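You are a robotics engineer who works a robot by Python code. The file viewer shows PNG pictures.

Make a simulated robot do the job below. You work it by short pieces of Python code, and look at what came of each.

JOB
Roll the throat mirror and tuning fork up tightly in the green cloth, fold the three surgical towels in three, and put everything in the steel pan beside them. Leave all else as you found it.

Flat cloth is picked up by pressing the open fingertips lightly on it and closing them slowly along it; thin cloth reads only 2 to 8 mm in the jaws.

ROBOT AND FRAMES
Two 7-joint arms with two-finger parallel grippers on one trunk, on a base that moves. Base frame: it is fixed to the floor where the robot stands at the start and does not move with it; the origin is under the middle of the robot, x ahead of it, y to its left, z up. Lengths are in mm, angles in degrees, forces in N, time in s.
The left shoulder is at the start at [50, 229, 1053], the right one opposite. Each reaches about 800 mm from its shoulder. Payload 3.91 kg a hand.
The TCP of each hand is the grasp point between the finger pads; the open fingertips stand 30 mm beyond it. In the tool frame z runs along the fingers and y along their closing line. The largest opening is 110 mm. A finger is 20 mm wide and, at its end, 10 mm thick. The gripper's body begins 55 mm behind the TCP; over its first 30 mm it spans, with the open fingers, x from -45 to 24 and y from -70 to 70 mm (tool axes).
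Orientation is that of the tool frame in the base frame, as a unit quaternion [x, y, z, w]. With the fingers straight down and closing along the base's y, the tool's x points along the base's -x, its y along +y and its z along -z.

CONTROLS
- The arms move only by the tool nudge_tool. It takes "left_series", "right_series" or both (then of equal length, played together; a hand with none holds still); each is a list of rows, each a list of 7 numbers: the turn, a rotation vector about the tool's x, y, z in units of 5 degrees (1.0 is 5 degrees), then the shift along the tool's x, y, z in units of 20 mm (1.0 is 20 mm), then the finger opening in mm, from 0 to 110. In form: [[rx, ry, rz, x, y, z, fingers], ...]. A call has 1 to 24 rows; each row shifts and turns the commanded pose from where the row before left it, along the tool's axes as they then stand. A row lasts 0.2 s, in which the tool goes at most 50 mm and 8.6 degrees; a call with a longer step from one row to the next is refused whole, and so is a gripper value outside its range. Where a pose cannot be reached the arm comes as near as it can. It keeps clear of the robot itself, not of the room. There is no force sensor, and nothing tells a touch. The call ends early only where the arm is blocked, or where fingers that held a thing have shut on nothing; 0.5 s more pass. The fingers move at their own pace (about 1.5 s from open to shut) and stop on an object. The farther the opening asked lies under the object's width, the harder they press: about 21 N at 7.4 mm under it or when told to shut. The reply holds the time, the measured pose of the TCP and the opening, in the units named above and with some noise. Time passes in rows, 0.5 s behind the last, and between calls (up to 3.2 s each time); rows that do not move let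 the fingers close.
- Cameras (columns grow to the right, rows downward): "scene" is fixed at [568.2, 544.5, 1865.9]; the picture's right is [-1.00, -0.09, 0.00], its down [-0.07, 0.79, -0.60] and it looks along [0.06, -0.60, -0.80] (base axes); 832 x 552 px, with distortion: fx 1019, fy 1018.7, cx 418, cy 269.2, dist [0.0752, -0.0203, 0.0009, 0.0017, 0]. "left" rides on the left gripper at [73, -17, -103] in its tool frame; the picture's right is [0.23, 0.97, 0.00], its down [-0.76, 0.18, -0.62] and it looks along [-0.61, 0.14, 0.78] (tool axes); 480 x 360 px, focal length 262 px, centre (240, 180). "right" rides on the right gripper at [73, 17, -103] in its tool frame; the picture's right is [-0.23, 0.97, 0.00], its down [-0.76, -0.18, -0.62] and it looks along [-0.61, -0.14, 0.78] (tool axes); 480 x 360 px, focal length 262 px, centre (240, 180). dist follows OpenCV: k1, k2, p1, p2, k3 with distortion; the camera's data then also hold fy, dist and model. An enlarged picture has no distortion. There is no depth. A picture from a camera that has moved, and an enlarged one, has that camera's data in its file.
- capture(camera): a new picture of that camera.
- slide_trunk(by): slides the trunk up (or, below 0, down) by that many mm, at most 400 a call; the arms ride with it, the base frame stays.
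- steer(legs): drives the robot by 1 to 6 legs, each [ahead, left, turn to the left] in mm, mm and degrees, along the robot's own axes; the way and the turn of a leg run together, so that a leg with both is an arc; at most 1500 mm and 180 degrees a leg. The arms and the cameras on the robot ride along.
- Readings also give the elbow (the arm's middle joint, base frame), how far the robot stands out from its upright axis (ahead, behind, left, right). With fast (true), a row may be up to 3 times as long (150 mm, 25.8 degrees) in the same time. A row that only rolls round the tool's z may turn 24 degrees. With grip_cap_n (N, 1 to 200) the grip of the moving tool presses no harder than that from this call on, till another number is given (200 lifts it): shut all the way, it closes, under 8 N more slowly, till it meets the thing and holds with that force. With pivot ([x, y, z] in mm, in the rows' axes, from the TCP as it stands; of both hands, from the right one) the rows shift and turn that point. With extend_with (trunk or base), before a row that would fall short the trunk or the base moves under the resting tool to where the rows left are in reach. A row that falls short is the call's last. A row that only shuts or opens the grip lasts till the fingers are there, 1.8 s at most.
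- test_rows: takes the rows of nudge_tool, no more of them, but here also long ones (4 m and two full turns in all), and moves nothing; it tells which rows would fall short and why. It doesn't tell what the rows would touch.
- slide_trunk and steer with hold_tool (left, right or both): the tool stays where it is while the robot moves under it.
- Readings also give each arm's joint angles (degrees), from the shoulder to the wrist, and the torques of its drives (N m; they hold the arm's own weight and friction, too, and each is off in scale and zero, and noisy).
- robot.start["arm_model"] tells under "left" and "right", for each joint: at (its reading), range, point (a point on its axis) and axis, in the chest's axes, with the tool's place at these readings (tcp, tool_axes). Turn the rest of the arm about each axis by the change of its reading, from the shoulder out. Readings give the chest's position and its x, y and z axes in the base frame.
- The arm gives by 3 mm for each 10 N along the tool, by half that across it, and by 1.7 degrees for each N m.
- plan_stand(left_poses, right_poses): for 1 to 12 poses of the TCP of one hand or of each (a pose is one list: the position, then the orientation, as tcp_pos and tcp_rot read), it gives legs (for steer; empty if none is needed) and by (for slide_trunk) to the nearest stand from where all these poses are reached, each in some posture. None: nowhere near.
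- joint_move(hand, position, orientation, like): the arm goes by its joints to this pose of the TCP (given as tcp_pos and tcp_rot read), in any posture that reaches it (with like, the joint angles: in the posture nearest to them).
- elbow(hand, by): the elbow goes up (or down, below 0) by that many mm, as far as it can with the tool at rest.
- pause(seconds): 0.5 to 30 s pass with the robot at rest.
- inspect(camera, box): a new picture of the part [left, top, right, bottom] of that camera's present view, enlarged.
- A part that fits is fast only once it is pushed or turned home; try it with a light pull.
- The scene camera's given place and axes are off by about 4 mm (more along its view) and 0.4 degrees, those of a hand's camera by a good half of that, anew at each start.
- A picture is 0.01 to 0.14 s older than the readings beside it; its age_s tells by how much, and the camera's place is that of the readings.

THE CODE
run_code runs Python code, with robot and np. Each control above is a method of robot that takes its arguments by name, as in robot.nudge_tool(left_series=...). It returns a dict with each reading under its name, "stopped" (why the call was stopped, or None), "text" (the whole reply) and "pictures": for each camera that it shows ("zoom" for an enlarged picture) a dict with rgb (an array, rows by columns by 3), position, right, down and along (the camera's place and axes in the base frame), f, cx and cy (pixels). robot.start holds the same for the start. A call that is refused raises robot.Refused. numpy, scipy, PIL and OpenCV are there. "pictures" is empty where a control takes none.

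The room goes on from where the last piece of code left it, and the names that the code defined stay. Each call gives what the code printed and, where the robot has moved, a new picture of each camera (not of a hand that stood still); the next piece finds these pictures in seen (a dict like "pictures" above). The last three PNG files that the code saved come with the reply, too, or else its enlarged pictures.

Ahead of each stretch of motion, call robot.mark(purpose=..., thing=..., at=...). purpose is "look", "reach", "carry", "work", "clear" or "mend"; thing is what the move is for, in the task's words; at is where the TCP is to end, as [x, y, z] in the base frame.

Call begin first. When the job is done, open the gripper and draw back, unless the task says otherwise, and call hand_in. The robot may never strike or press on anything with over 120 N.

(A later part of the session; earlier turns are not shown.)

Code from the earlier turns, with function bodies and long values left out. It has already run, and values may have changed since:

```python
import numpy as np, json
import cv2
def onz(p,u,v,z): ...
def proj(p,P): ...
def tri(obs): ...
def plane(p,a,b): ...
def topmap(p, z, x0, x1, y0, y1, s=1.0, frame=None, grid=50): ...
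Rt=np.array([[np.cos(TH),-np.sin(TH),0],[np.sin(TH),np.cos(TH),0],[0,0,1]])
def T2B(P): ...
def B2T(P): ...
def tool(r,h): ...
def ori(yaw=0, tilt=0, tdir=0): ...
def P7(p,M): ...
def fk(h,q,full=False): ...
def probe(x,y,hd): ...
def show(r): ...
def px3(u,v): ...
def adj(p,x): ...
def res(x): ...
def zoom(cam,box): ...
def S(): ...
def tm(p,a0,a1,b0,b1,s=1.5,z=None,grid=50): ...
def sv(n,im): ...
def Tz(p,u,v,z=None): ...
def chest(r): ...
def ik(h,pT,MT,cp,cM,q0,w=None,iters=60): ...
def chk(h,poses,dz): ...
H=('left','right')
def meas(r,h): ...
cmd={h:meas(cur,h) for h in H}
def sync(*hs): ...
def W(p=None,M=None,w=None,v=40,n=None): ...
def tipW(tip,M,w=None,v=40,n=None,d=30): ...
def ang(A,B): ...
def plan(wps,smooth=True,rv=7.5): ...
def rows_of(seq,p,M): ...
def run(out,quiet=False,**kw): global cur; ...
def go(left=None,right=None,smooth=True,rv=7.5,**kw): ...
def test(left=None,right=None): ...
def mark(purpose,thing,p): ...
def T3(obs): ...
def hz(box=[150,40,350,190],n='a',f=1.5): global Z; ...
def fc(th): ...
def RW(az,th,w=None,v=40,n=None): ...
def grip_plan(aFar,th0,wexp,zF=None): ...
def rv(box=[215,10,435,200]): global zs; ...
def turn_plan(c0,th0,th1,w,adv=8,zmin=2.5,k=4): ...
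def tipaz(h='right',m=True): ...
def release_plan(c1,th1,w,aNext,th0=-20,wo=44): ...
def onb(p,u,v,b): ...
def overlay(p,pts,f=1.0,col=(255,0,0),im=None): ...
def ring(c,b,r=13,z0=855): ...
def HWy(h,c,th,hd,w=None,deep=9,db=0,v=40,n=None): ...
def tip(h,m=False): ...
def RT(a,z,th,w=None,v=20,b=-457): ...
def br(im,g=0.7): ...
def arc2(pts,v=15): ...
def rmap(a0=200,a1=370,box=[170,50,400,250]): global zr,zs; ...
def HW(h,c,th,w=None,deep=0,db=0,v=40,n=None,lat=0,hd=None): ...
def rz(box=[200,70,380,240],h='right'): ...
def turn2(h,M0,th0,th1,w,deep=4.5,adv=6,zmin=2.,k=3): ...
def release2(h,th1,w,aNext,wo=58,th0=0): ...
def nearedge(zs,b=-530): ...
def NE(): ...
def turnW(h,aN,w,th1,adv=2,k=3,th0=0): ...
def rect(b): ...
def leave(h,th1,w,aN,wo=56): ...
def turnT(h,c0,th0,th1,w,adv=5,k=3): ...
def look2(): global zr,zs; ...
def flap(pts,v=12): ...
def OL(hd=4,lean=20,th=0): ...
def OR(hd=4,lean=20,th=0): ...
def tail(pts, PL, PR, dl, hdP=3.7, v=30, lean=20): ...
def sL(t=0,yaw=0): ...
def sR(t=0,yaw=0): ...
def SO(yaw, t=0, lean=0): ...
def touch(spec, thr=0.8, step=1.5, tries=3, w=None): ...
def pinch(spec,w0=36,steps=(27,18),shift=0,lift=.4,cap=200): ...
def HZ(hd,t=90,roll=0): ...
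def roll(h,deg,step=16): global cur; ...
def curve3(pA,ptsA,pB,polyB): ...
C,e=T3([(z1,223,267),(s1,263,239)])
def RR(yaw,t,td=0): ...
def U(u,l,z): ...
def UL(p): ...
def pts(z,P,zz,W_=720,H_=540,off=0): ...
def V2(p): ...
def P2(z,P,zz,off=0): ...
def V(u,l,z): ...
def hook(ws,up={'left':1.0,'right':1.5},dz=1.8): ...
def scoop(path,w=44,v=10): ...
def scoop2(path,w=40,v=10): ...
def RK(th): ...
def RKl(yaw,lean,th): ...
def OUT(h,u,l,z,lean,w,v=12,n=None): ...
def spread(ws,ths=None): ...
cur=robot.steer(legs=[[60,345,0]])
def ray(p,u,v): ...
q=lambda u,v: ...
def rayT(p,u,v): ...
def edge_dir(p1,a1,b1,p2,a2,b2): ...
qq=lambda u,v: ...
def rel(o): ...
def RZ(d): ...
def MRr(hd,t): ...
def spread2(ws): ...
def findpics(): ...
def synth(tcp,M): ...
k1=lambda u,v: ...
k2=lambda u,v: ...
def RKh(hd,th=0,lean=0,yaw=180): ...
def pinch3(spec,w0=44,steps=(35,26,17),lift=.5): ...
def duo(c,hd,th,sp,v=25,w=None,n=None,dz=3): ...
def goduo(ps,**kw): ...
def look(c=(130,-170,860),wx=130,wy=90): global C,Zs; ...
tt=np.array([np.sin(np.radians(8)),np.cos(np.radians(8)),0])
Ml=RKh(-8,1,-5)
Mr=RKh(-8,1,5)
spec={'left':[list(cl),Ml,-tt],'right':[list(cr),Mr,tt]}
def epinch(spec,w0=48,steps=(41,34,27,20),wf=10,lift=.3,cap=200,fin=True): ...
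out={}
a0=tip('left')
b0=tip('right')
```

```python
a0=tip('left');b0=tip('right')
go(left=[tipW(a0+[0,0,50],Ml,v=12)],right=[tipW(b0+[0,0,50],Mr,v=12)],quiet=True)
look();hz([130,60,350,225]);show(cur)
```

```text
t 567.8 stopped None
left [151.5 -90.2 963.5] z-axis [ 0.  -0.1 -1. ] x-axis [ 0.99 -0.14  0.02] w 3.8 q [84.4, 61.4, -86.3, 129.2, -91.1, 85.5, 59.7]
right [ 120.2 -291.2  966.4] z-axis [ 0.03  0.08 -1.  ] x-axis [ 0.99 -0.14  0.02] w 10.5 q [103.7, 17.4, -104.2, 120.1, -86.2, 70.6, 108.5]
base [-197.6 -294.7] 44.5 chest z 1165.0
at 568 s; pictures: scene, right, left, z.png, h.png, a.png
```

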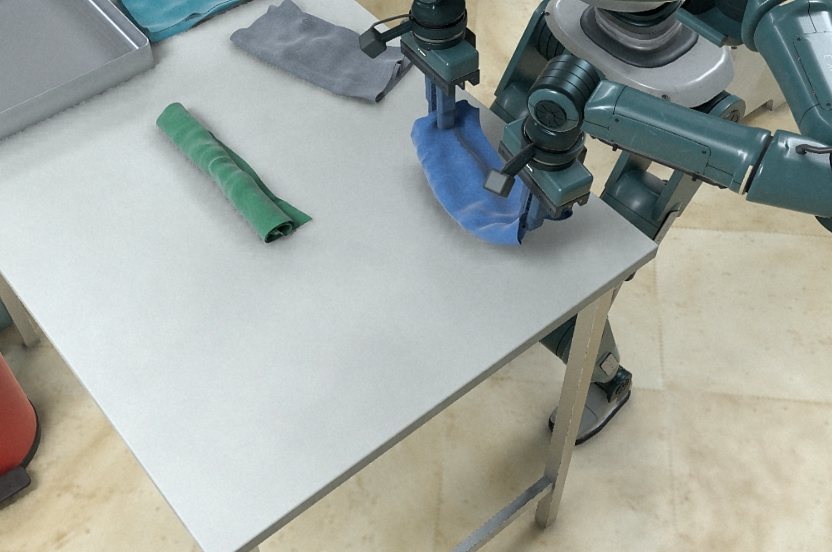

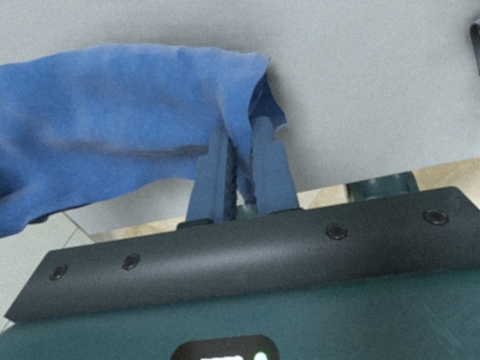

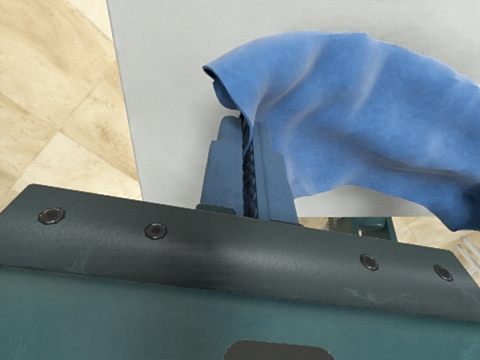

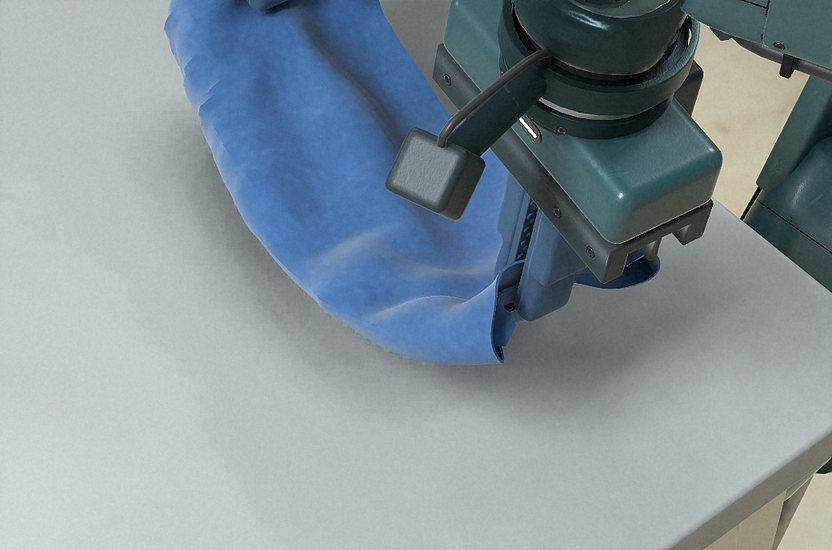

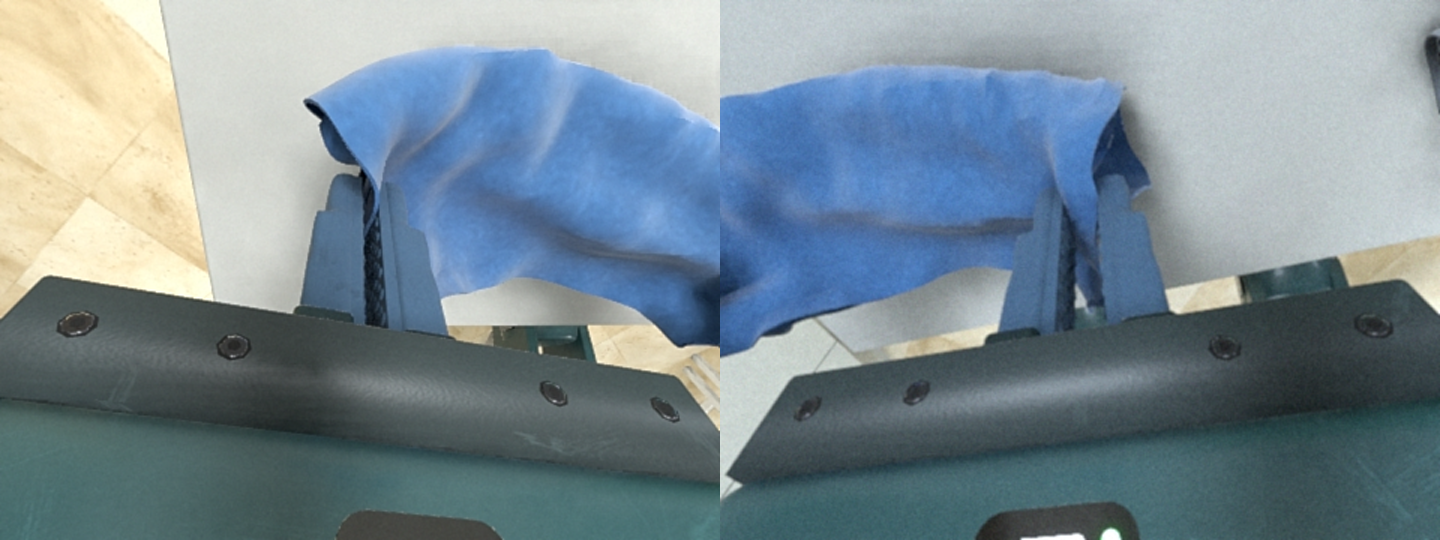

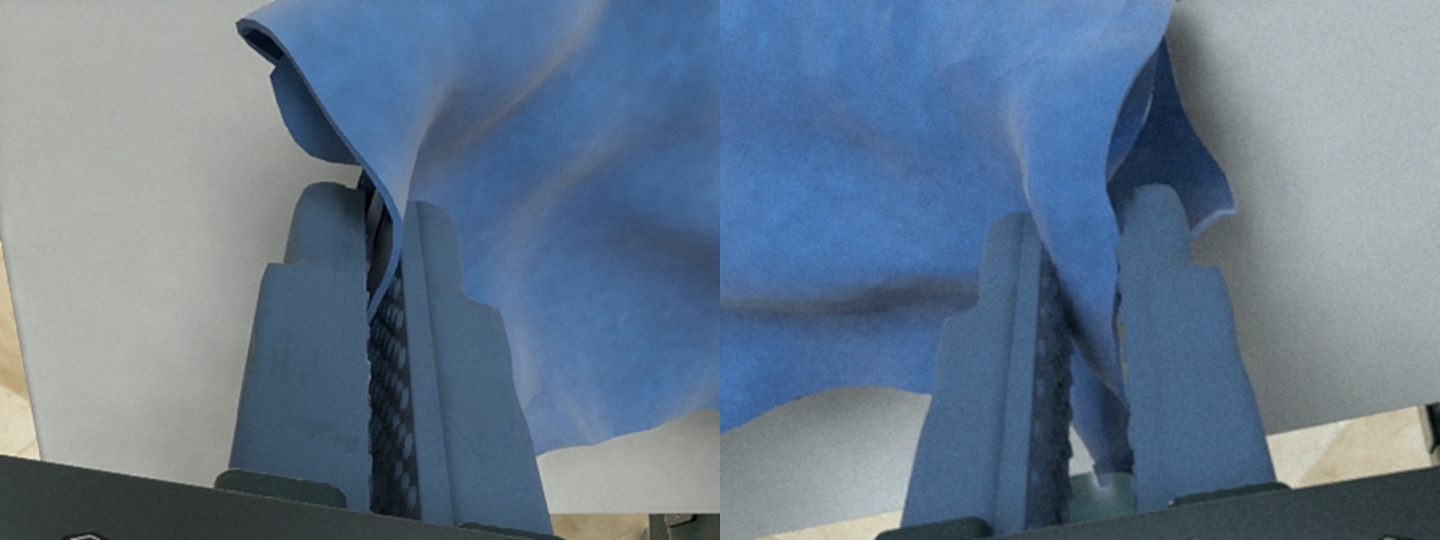

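```python
z1=zoom('right',[220,45,320,150]);z2=zoom('left',[380,120,480,260]);z3=zoom('scene',[385,70,505,200])
sv('a',z1['rgb']);sv('b',z2['rgb']);sv('c',z3['rgb']);print(z1['rgb'].shape,z2['rgb'].shape)
```

```text
(360, 480, 3) (360, 480, 3)
at 568 s; pictures: a.png, b.png, c.png
```

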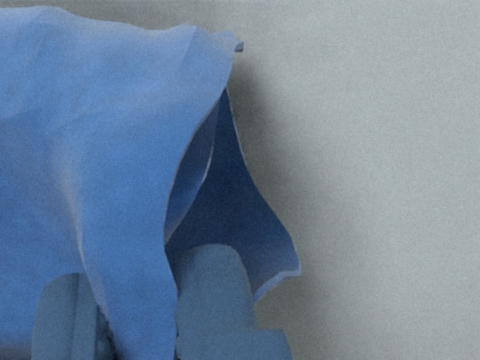

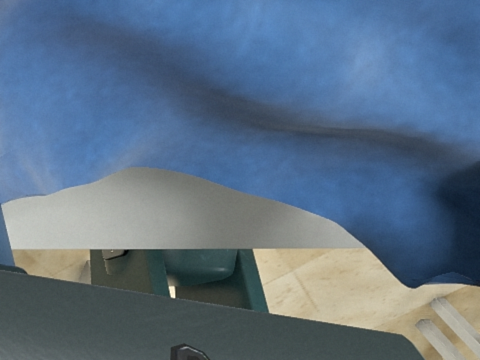

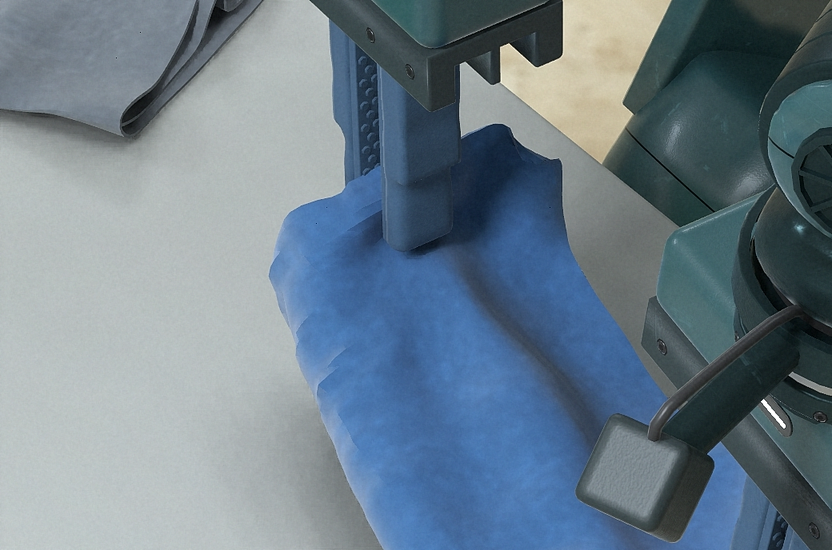

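```python
ta=np.degrees(np.arctan2(Rt[1,0],Rt[0,0]));print('table heading',ta)
def base():
    x,y,hd=cur['robot x, y, heading'];return B2T([x,y,0])[:2],hd-ta
def leg(a,b,hd=0):
    p,h=base();d=np.array([a,b])-p;c,s_=np.cos(np.radians(h)),np.sin(np.radians(h))
    return [round(float(c*d[0]+s_*d[1]),1),round(float(-s_*d[0]+c*d[1]),1),round(float(hd-h),1)]
print(base(),leg(-194,-845))
def duo2(c,hd,th,sp,lean=5,v=25,w=None,n=None,dz=3):
    tt=np.array([-np.sin(np.radians(hd)),np.cos(np.radians(hd)),0]);c=np.array(c,float)
    return tipW(c+tt*sp/2,RKh(hd,th,-lean),w,v,n),tipW(c-tt*sp/2+[0,0,dz],RKh(hd,th,lean),w,v,n)
sp=np.linalg.norm((tip('left')-tip('right'))[:2]);print(sp,tip('left'),tip('right'))
ps=[duo2([170,-250,1010],0,8,sp,2,v=20)]
test([p[0] for p in ps],[p[1] for p in ps])
```

```text
table heading 45.0
(array([-197.63634534, -294.65139572]), np.float64(-0.5)) [8.4, -550.3, 0.5]
199.0048147617634 [151.81102435 -91.37135325 933.7       ] [ 121.20219731 -288.00811483  936.2       ]
every row is in reach
at 568 s; pictures: scene
```

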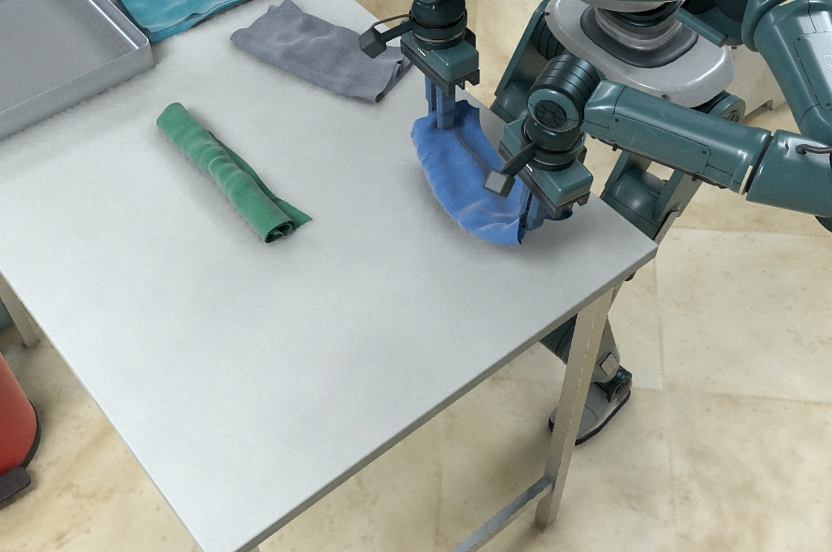

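```python
mark('carry','blue towel',[440,-765,1035])
goduo([duo2([160,-215,990],-5,4,sp,4,v=20),duo2([250,-300,1012],0,14,sp+2,2,v=24)],quiet=True)
cur=robot.steer(legs=[leg(-194,-843)]);sync();show(cur)
print(cur['text'][:300])
ps=[duo2([440,-860,1008],0,26,sp+2,2,v=28)]
test([p[0] for p in ps],[p[1] for p in ps])
def hl():
    global C
    C={h:robot.capture(camera=h)['pictures'][h] for h in H}
    sv('h',np.hstack([cv2.resize(C[h]['rgb'],None,fx=1.5,fy=1.5,interpolation=cv2.INTER_CUBIC) for h in H]))
hl()
```

```text
t 579.7 stopped stopped in leg 1: the robot was blocked (the scanner: something stands in the base's way); the commanded pose is now the measured one
left [ 247.6 -731.7 1041.1] z-axis [ 0.24 -0.04 -0.97] x-axis [0.97 0.   0.24] w 3.8 q [94.8, 34.8, -84.1, 112.8, -96.5, 91.2, 77.6]
right [ 249.2 -933.4 1043.8] z-axis [ 0.24  0.03 -0.97] x-axis [0.97 0.01 0.24] w 10.4 q [111.5, 36.2, -102.9, 113.1, -87.2, 78.0, 75.6]
base [-194.8 -824.6] 45.0 chest z 1165.2
t: 579.7
left_tcp_pos: [1026.5, -640.3, 1041.1]
left_tcp_rot: [0.917, 0.379, 0.122, -0.028]
left_width: 3.8
left_joint angles: [94.8, 34.8, -84.1, 112.8, -96.5, 91.2, 77.6]
left_joint torques: [13.07, -0.95, 6.38, -0.7, -0.32, -0.18, 0.14]
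left_elbow: [729.2, -519.0, 1188.9]
right_tcp_pos: [1170.2, 
every row is in reach
at 580 s; pictures: scene, right, left, h.png
```

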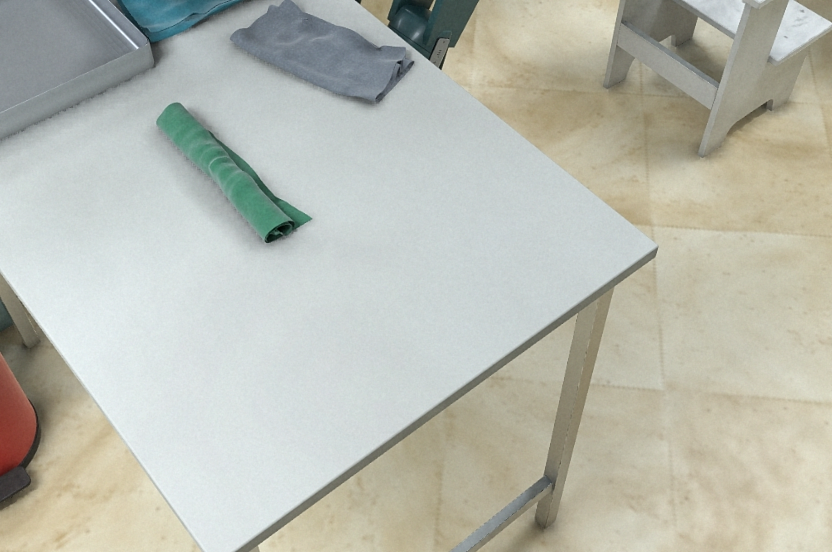

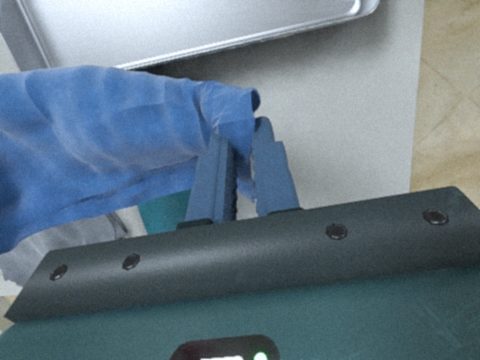

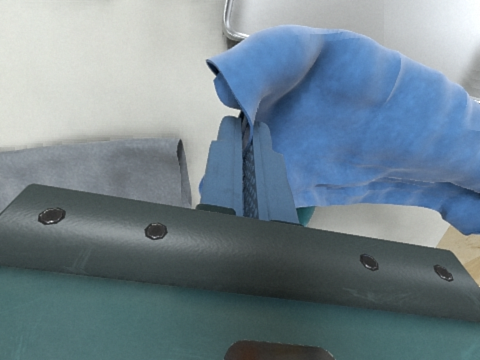

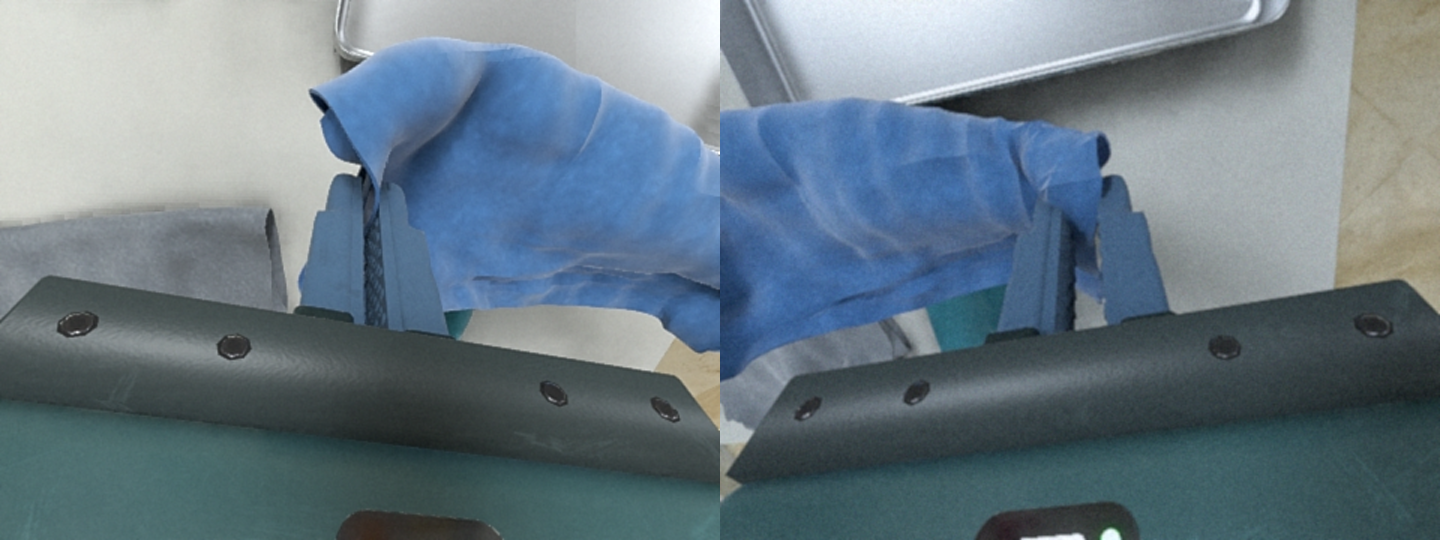

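```python
def PT(z,P,zz,off=0,f=1.5): return [tuple(Tz(z,(u-off)/f,v/f,zz)[:2].round(0).tolist()) for u,v in P]
print('L',PT(C['left'],[(334,5),(334,40),(350,60),(718,152)],897))
print('R',PT(C['right'],[(1290,3),(1275,25),(1100,65),(920,103),(750,5),(790,100)],897,720))
print('grey',PT(C['left'],[(270,208),(285,300),(5,228)],860))
print('table',PT(C['right'],[(1358,3),(1335,280)],854,720))
z1=zoom('right',[180,40,330,210]);sv('a',cv2.resize(z1['rgb'],None,fx=1.5,fy=1.5))
```

```text
L [(335.0, -712.0), (318.0, -715.0), (311.0, -726.0), (311.0, -992.0)]
R [(314.0, -1051.0), (305.0, -1043.0), (306.0, -944.0), (310.0, -828.0), (382.0, -745.0), (329.0, -742.0)]
grey [(201.0, -689.0), (123.0, -711.0), (151.0, -503.0)]
table [(308.0, -1107.0), (112.0, -1103.0)]
at 580 s; pictures: a.png
```

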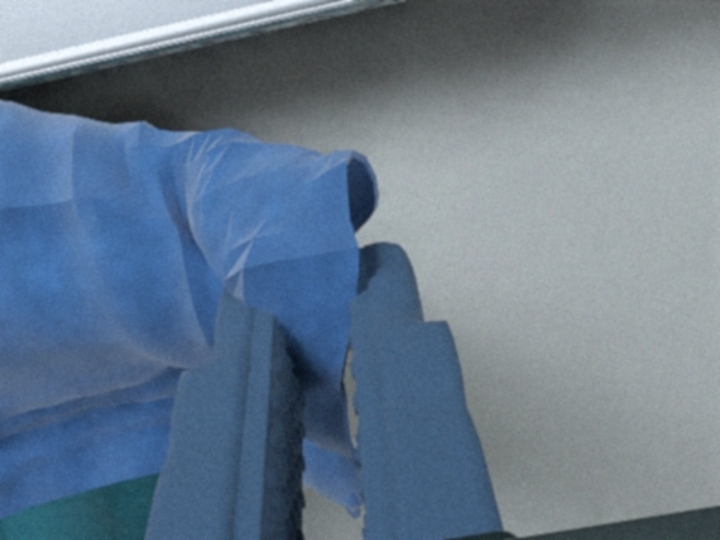

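```python
z1=zoom('right',[0,60,260,300]);z2=zoom('left',[260,20,480,270]);
sv('a',np.hstack([cv2.resize(z['rgb'],None,fx=1.6,fy=1.6,interpolation=cv2.INTER_CUBIC) for z in (z2,z1)]))
s=S();print(proj(s,[T2B([250,-830,900]),T2B([250,-730,900]),T2B([250,-900,860])]))
z=zoom('scene',[80,0,280,90]);sv('b',z['rgb'])
print(cur['left_joint torques'],cur['right_joint torques'])
```

```text
[[142.05900337 -15.928779  ]
 [177.76751045  17.00391479]
 [124.33343586 -16.13209002]]
[13.07, -0.95, 6.38, -0.7, -0.32, -0.18, 0.14] [11.61, -0.66, 5.11, -1.79, -0.42, 0.04, 0.09]
at 580 s; pictures: a.png, b.png
```

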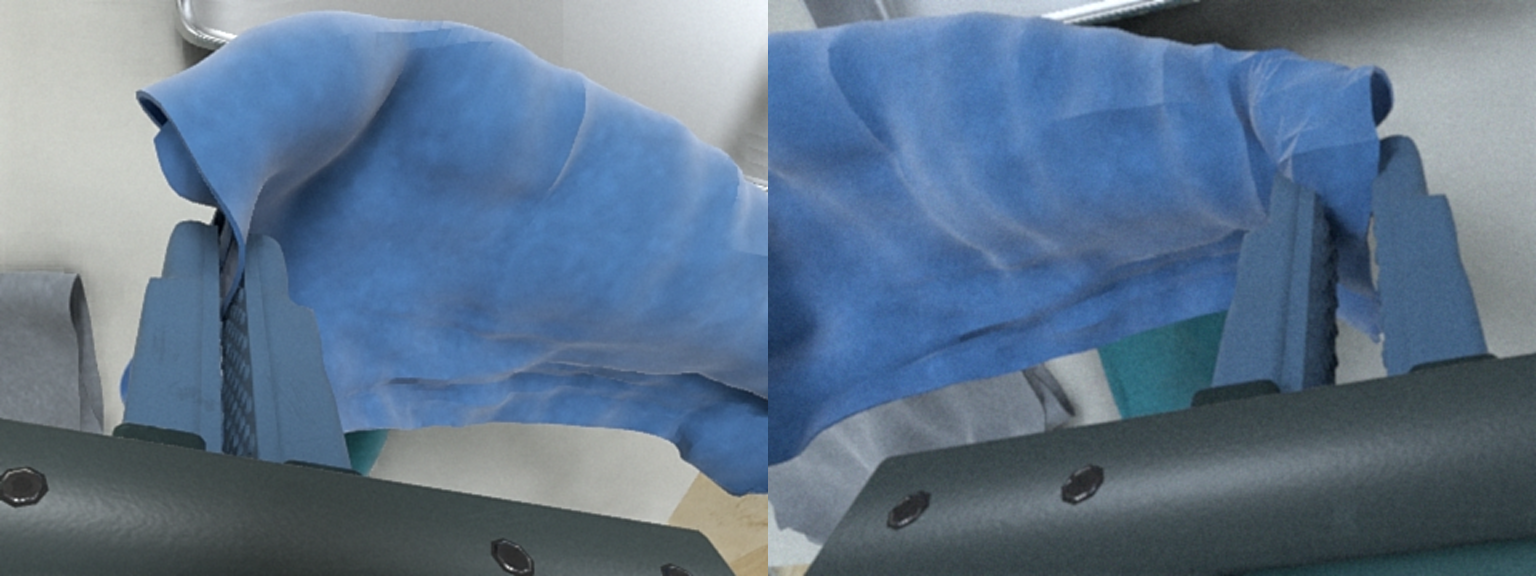

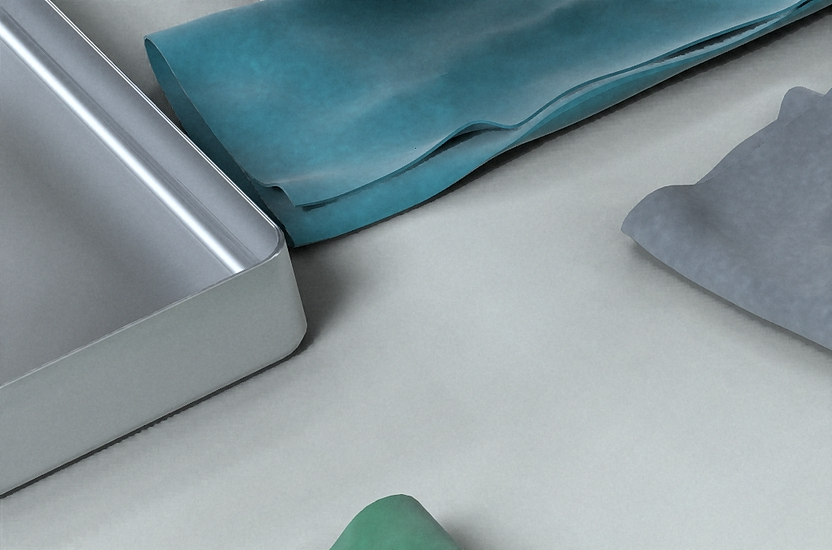

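```python
ps=[duo2([290,-850,1040],0,16,sp+2,10,v=22),duo2([450,-880,1040],0,26,sp+2,17,v=24)]
test([p[0] for p in ps],[p[1] for p in ps])
mark('carry','blue towel',[440,-780,1066])
goduo(ps,quiet=True);show(cur);hl();hz([130,20,350,185])
```

```text
every row is in reach
t 582.3 stopped None
left [ 437.2 -770.5 1065.5] z-axis [ 0.42 -0.29 -0.86] x-axis [ 0.9  -0.    0.44] w 3.8 q [90.8, 21.4, -78.9, 71.7, -101.1, 71.4, 46.7]
right [ 436.7 -989.5 1069.1] z-axis [ 0.43  0.29 -0.86] x-axis [ 0.9  -0.    0.44] w 10.4 q [101.6, 36.4, -96.6, 76.7, -84.0, 61.5, 36.7]
base [-194.9 -824.6] 45.0 chest z 1164.5
at 583 s; pictures: scene, right, left, h.png, a.png
```

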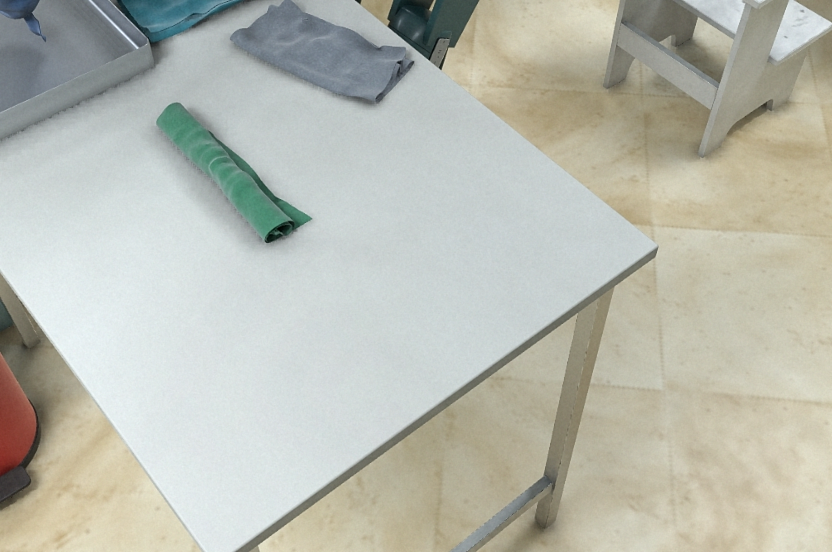

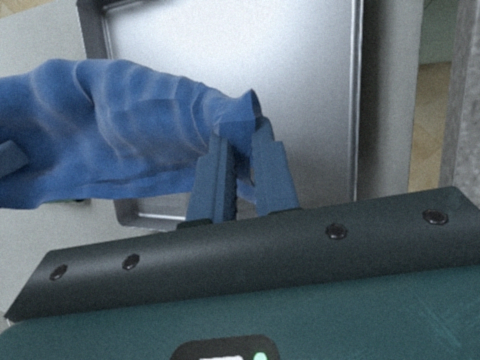

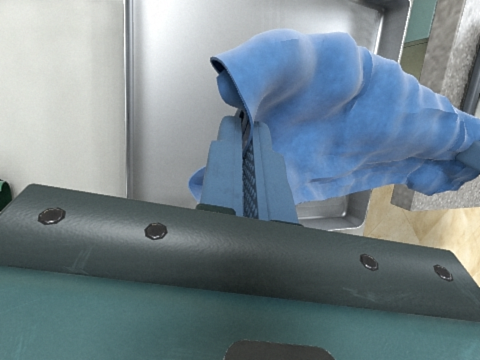

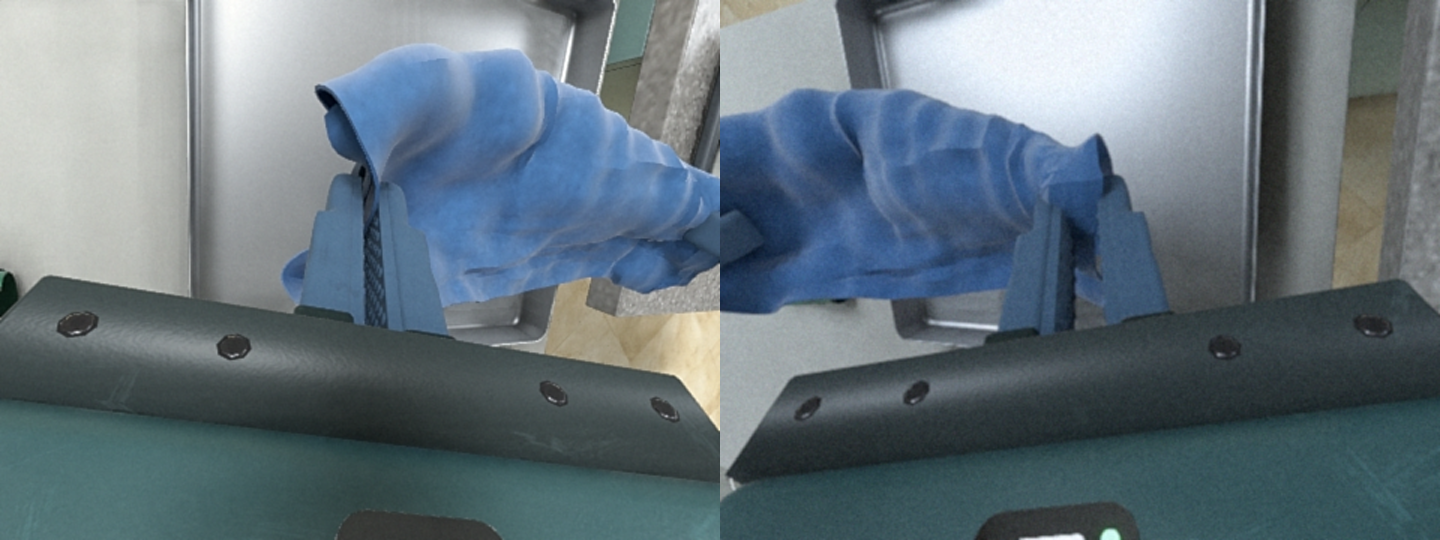

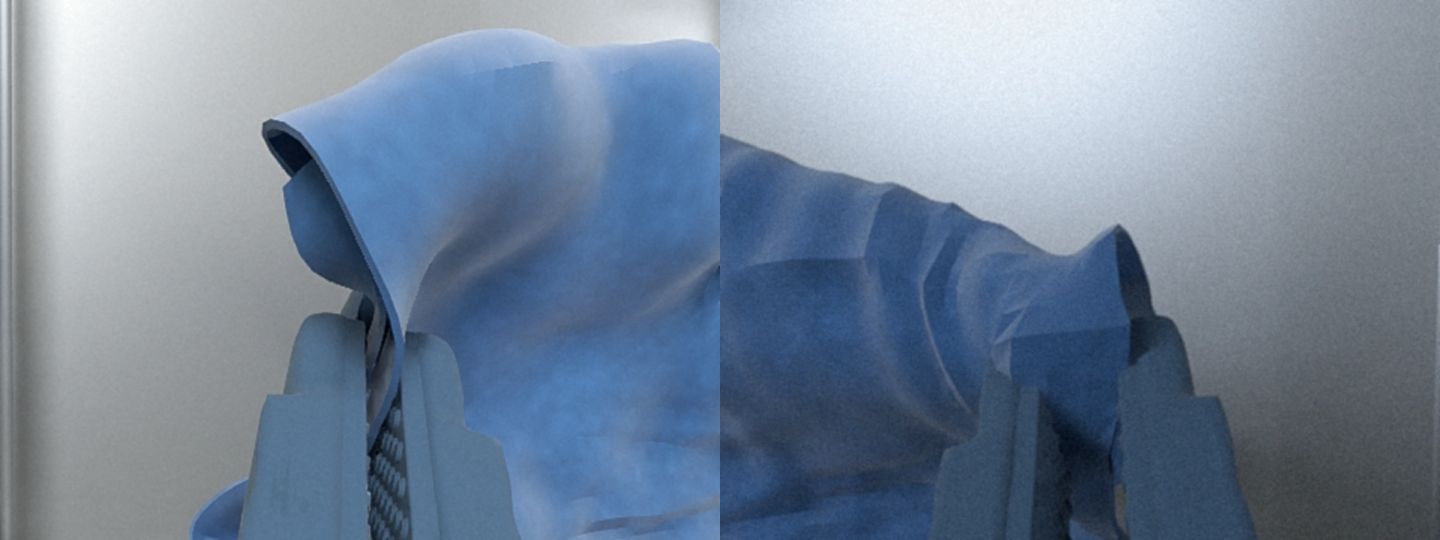

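```python
z=zoom('scene',[0,0,140,93]);sv('b',z['rgb']);Zs=z
s=S()
for b in (-780,-820,-860,-900,-950):
    o,d=rayT(s,45,40);k=(b-o[1])/d[1];print(b,(o+k*d).round(0))
hl()
print('L',PT(C['left'],[(187,3),(190,290),(612,5),(545,340),(450,345)],897))
print('R',PT(C['right'],[(1268,3),(1256,295),(835,5),(900,340),(990,342)],897,720))
```

```text
-780 [ 430. -780.  920.]
-820 [ 419. -820.  889.]
-860 [ 408. -860.  857.]
-900 [ 397. -900.  826.]
-950 [ 384. -950.  787.]
L [(552.0, -716.0), (375.0, -714.0), (620.0, -1053.0), (308.0, -1055.0), (313.0, -937.0)]
R [(550.0, -1051.0), (370.0, -1049.0), (621.0, -711.0), (308.0, -709.0), (315.0, -821.0)]
at 584 s; pictures: b.png, h.png
```

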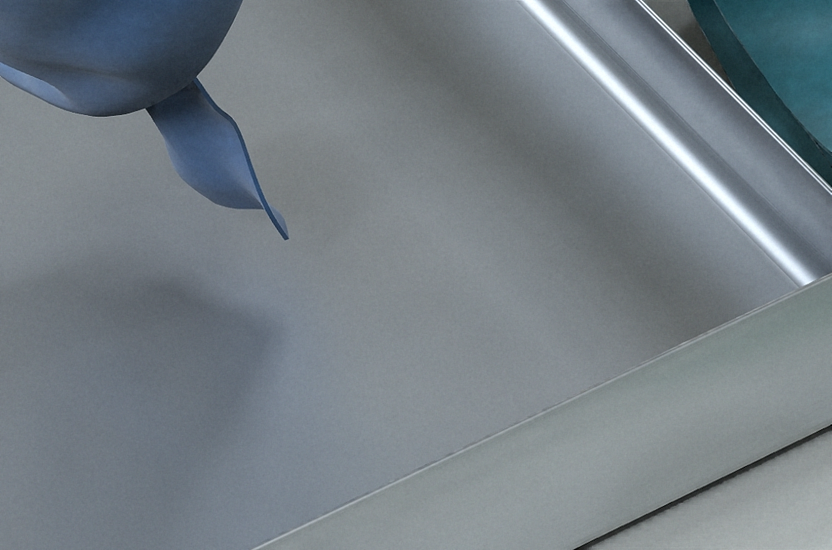

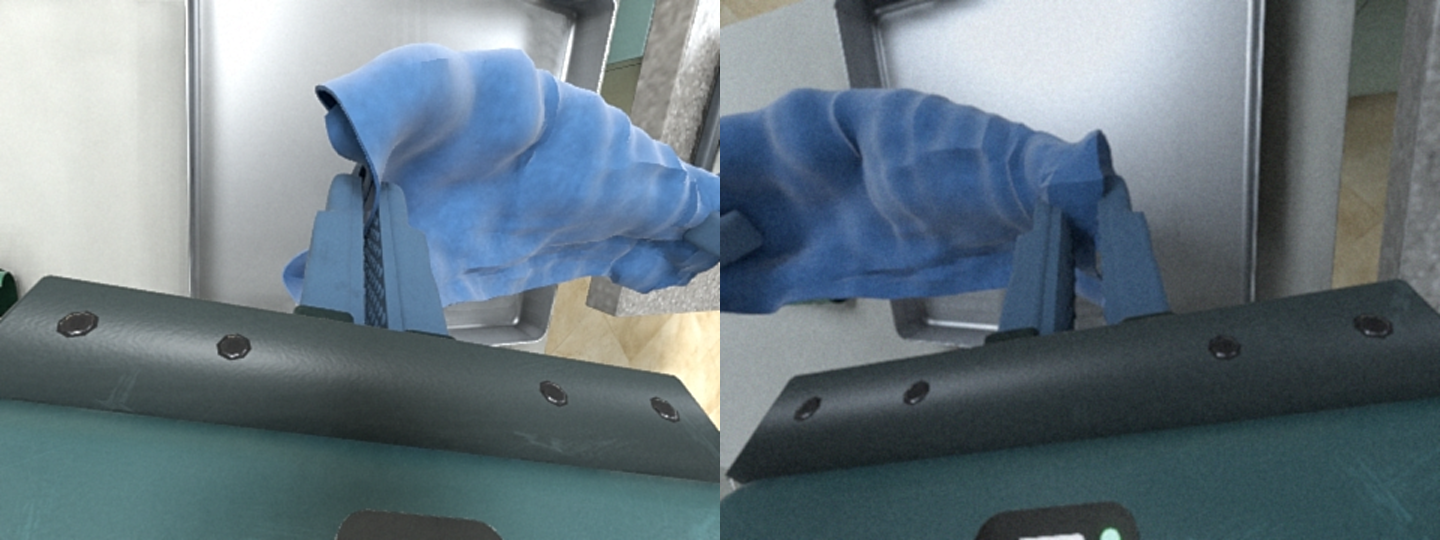

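```python
def tL(p,th,lean,hd=0): return tipW(p,RKh(hd,th,-lean))
for p,th,ln in [([400,-860,1150],8,12),([400,-970,1110],10,25),([400,-970,1110],15,30),([430,-970,1110],20,30),([400,-990,1110],15,35),([440,-900,1000],15,30),([440,-770,868],12,15)]:
    print(p,th,ln,end=' ');test([tL(p,th,ln)],None)
print(cur['left_elbow'],B2T(cur['left_elbow']),B2T(cur['right_elbow']))
am=robot.start['arm_model']['left'];print(am)
```

```text
[400, -860, 1150] 8 12 every row is in reach
[400, -970, 1110] 10 25 every row is in reach
[400, -970, 1110] 15 30 every row is in reach
[430, -970, 1110] 20 30 every row is in reach
[400, -990, 1110] 15 35 every row is in reach
[440, -900, 1000] 15 30 every row is in reach
[440, -770, 868] 12 15 every row is in reach
[797.0, -543.9, 1172.0] [ 153.5128822  -501.26799718 1172.        ] [  113.91490245 -1222.79975671  1215.        ]
{'at': [135.47, 36.98, -104.28, 100.46, -52.4, 97.26, -118.72], 'range': [[-66.0, 170.0], [-23.0, 147.0], [-147.0, 147.0], [2.0, 144.0], [-164.0, 164.0], [-115.0, 115.0], [-172.0, 172.0]], 'point': [[50.0, 164.6, 0.0], [50.0, 229.0, 0.0], [102.1, 284.9, 53.0], [235.4, 400.0, 181.4], [293.9, 325.4, 206.5], [390.5, 147.8, 234.0], [390.7, 147.4, 179.0]], 'axis': [[0.0, -1.0, 0.0], [-0.7129, 0.0, 0.7013], [-0.5602, -0.6015, -0.5695], [0.5868, 0.1971, -0.7854], [-0.4732, 0.8705, -0.1351], [0.8786, 0.4775, -0.0006], [-0.0037, 0.0081, 1.0]], 'slides': [False, False, False, False, False, False, False], 'tcp': [391.2, 146.3, 44.0], 'tool_axes': [[-1.0, 0.0035, -0.0037], [0.0035, 1.0, -0.0081], [0.0037, -0.0081, -1.0]]}
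at 584 s; pictures: scene
```

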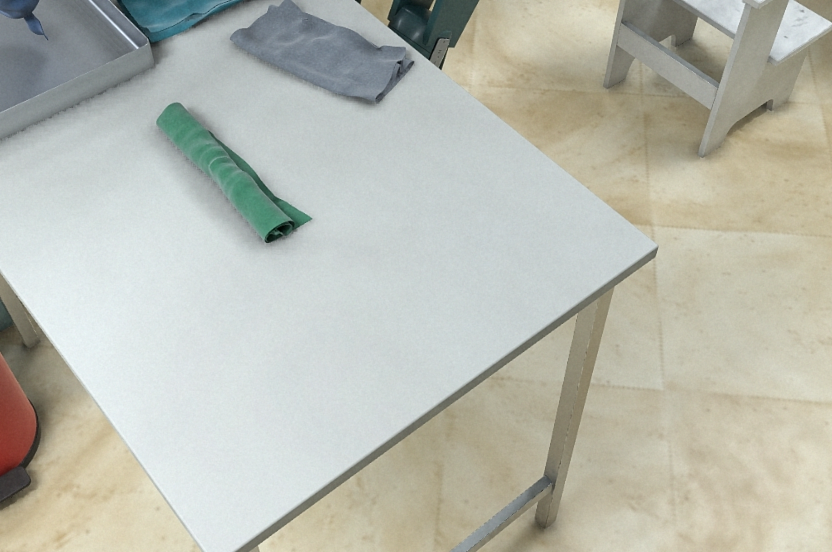

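```python
def tR(p,th,lean,hd=0,**k): return tipW(p,RKh(hd,th,lean),**k)
def tL(p,th,lean,hd=0,**k): return tipW(p,RKh(hd,th,-lean),**k)
Lp=[tL([440,-765,1105],16,12,v=18),tL([425,-755,1172],6,6,v=18)]
Rp=[tR([440,-945,1030],20,24,v=18),tR([425,-862,1006],12,36,v=18)]
test(Lp,Rp)
mark('mend','blue towel',[422,-752,1202])
go(left=Lp,right=Rp,quiet=True);show(cur);hl()
Zs=zoom('scene',[0,0,180,120]);sv('b',Zs['rgb'])
```

```text
every row is in reach
t 586.2 stopped None
left [ 421.5 -752.1 1202. ] z-axis [ 0.1  -0.1  -0.99] x-axis [ 0.99 -0.    0.1 ] w 3.8 q [110.0, -1.2, -78.4, 24.6, -89.1, 104.9, 28.0]
right [ 419.7 -879.7 1029.7] z-axis [ 0.17  0.59 -0.79] x-axis [0.98 0.   0.21] w 10.5 q [90.7, 25.5, -88.2, 65.9, -67.5, 61.3, 30.8]
base [-194.9 -824.6] 45.0 chest z 1164.5
at 587 s; pictures: scene, right, left, h.png, b.png
```

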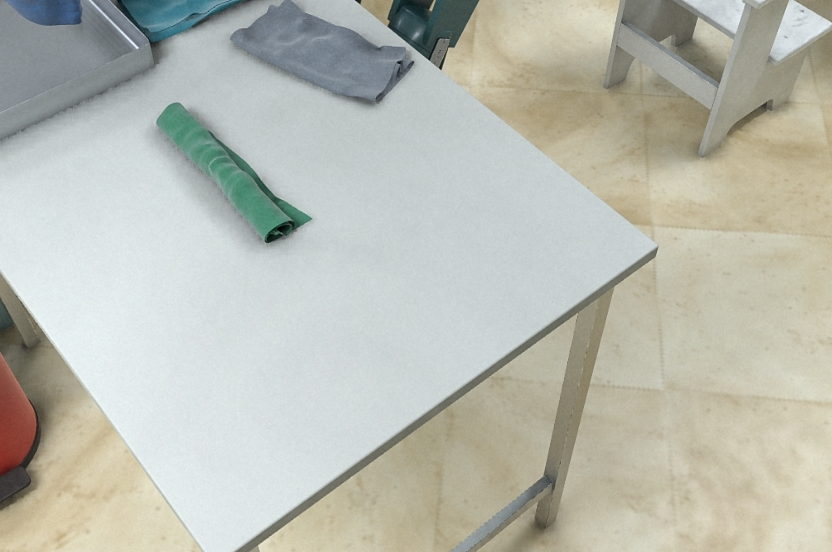

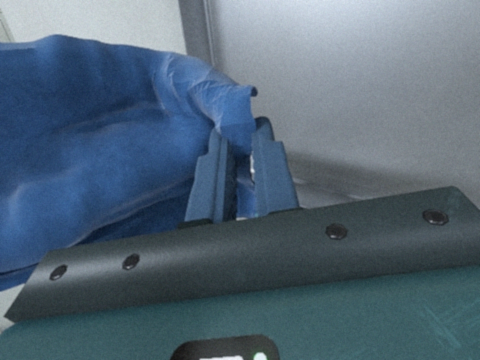

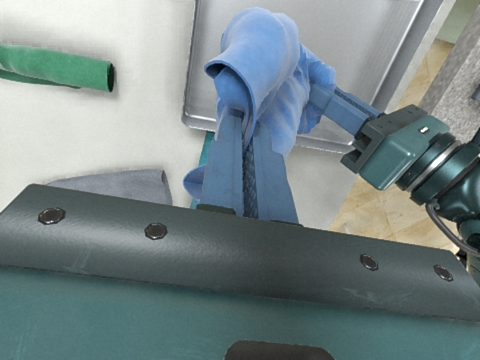

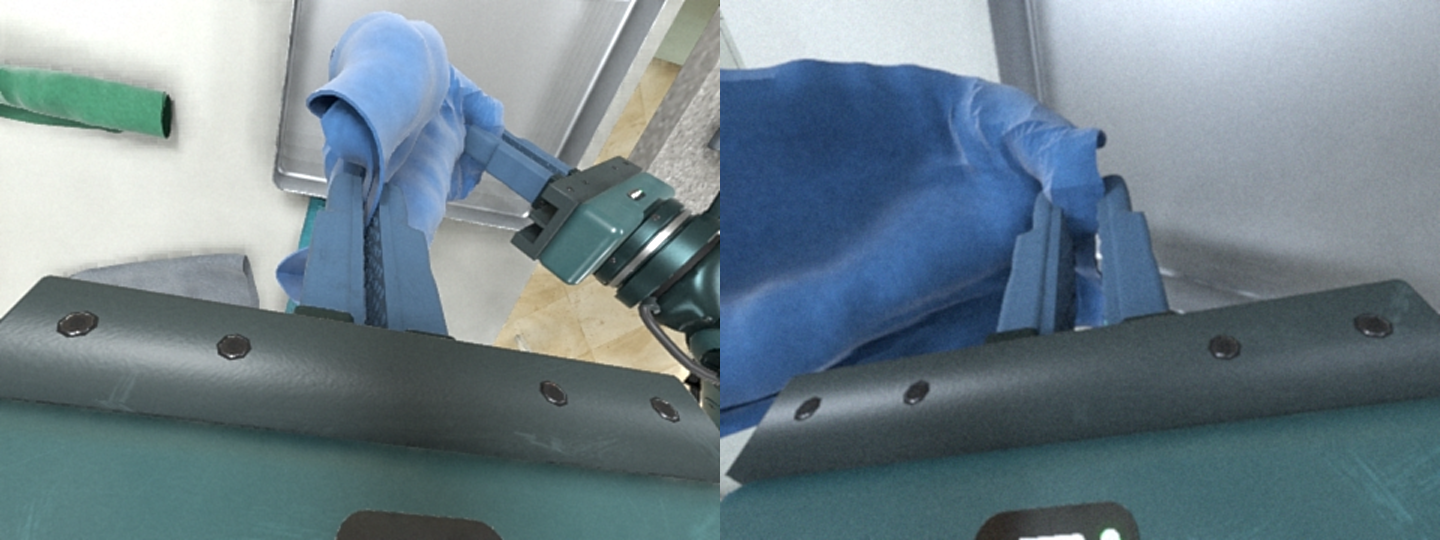

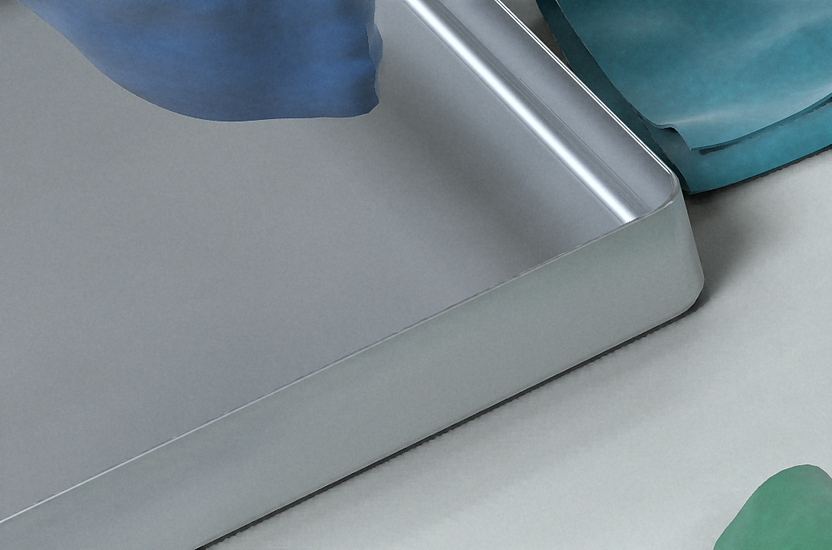

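```python
Rp=[tR([425,-835,990],12,44,v=14),W(w=34,n=1),tR([425,-870,1000],14,46,w=40,v=14),tR([400,-985,1030],24,50,w=40,v=28)]
test(None,Rp)
mark('clear','blue towel',[392,-1008,1048])
go(right=Rp,quiet=True);show(cur);hl()
Zs=zoom('scene',[0,0,180,120]);sv('b',Zs['rgb'])
z=zoom('right',[0,0,300,280]);sv('a',cv2.resize(z['rgb'],None,fx=2,fy=2,interpolation=cv2.INTER_CUBIC))
```

```text
every row is in reach
t 590.5 stopped None
left [ 421.7 -752.2 1201.5] z-axis [ 0.1  -0.1  -0.99] x-axis [ 0.99 -0.    0.1 ] w 3.6 q [109.8, -1.0, -78.3, 25.0, -89.1, 104.8, 28.2]
right [  391.8 -1009.1  1047.2] z-axis [ 0.26  0.77 -0.59] x-axis [ 0.92 -0.    0.4 ] w 40.6 q [80.4, 49.8, -76.2, 79.1, -56.3, 57.6, 6.5]
base [-194.9 -824.6] 45.0 chest z 1165.5
at 591 s; pictures: scene, right, h.png, b.png, a.png
```

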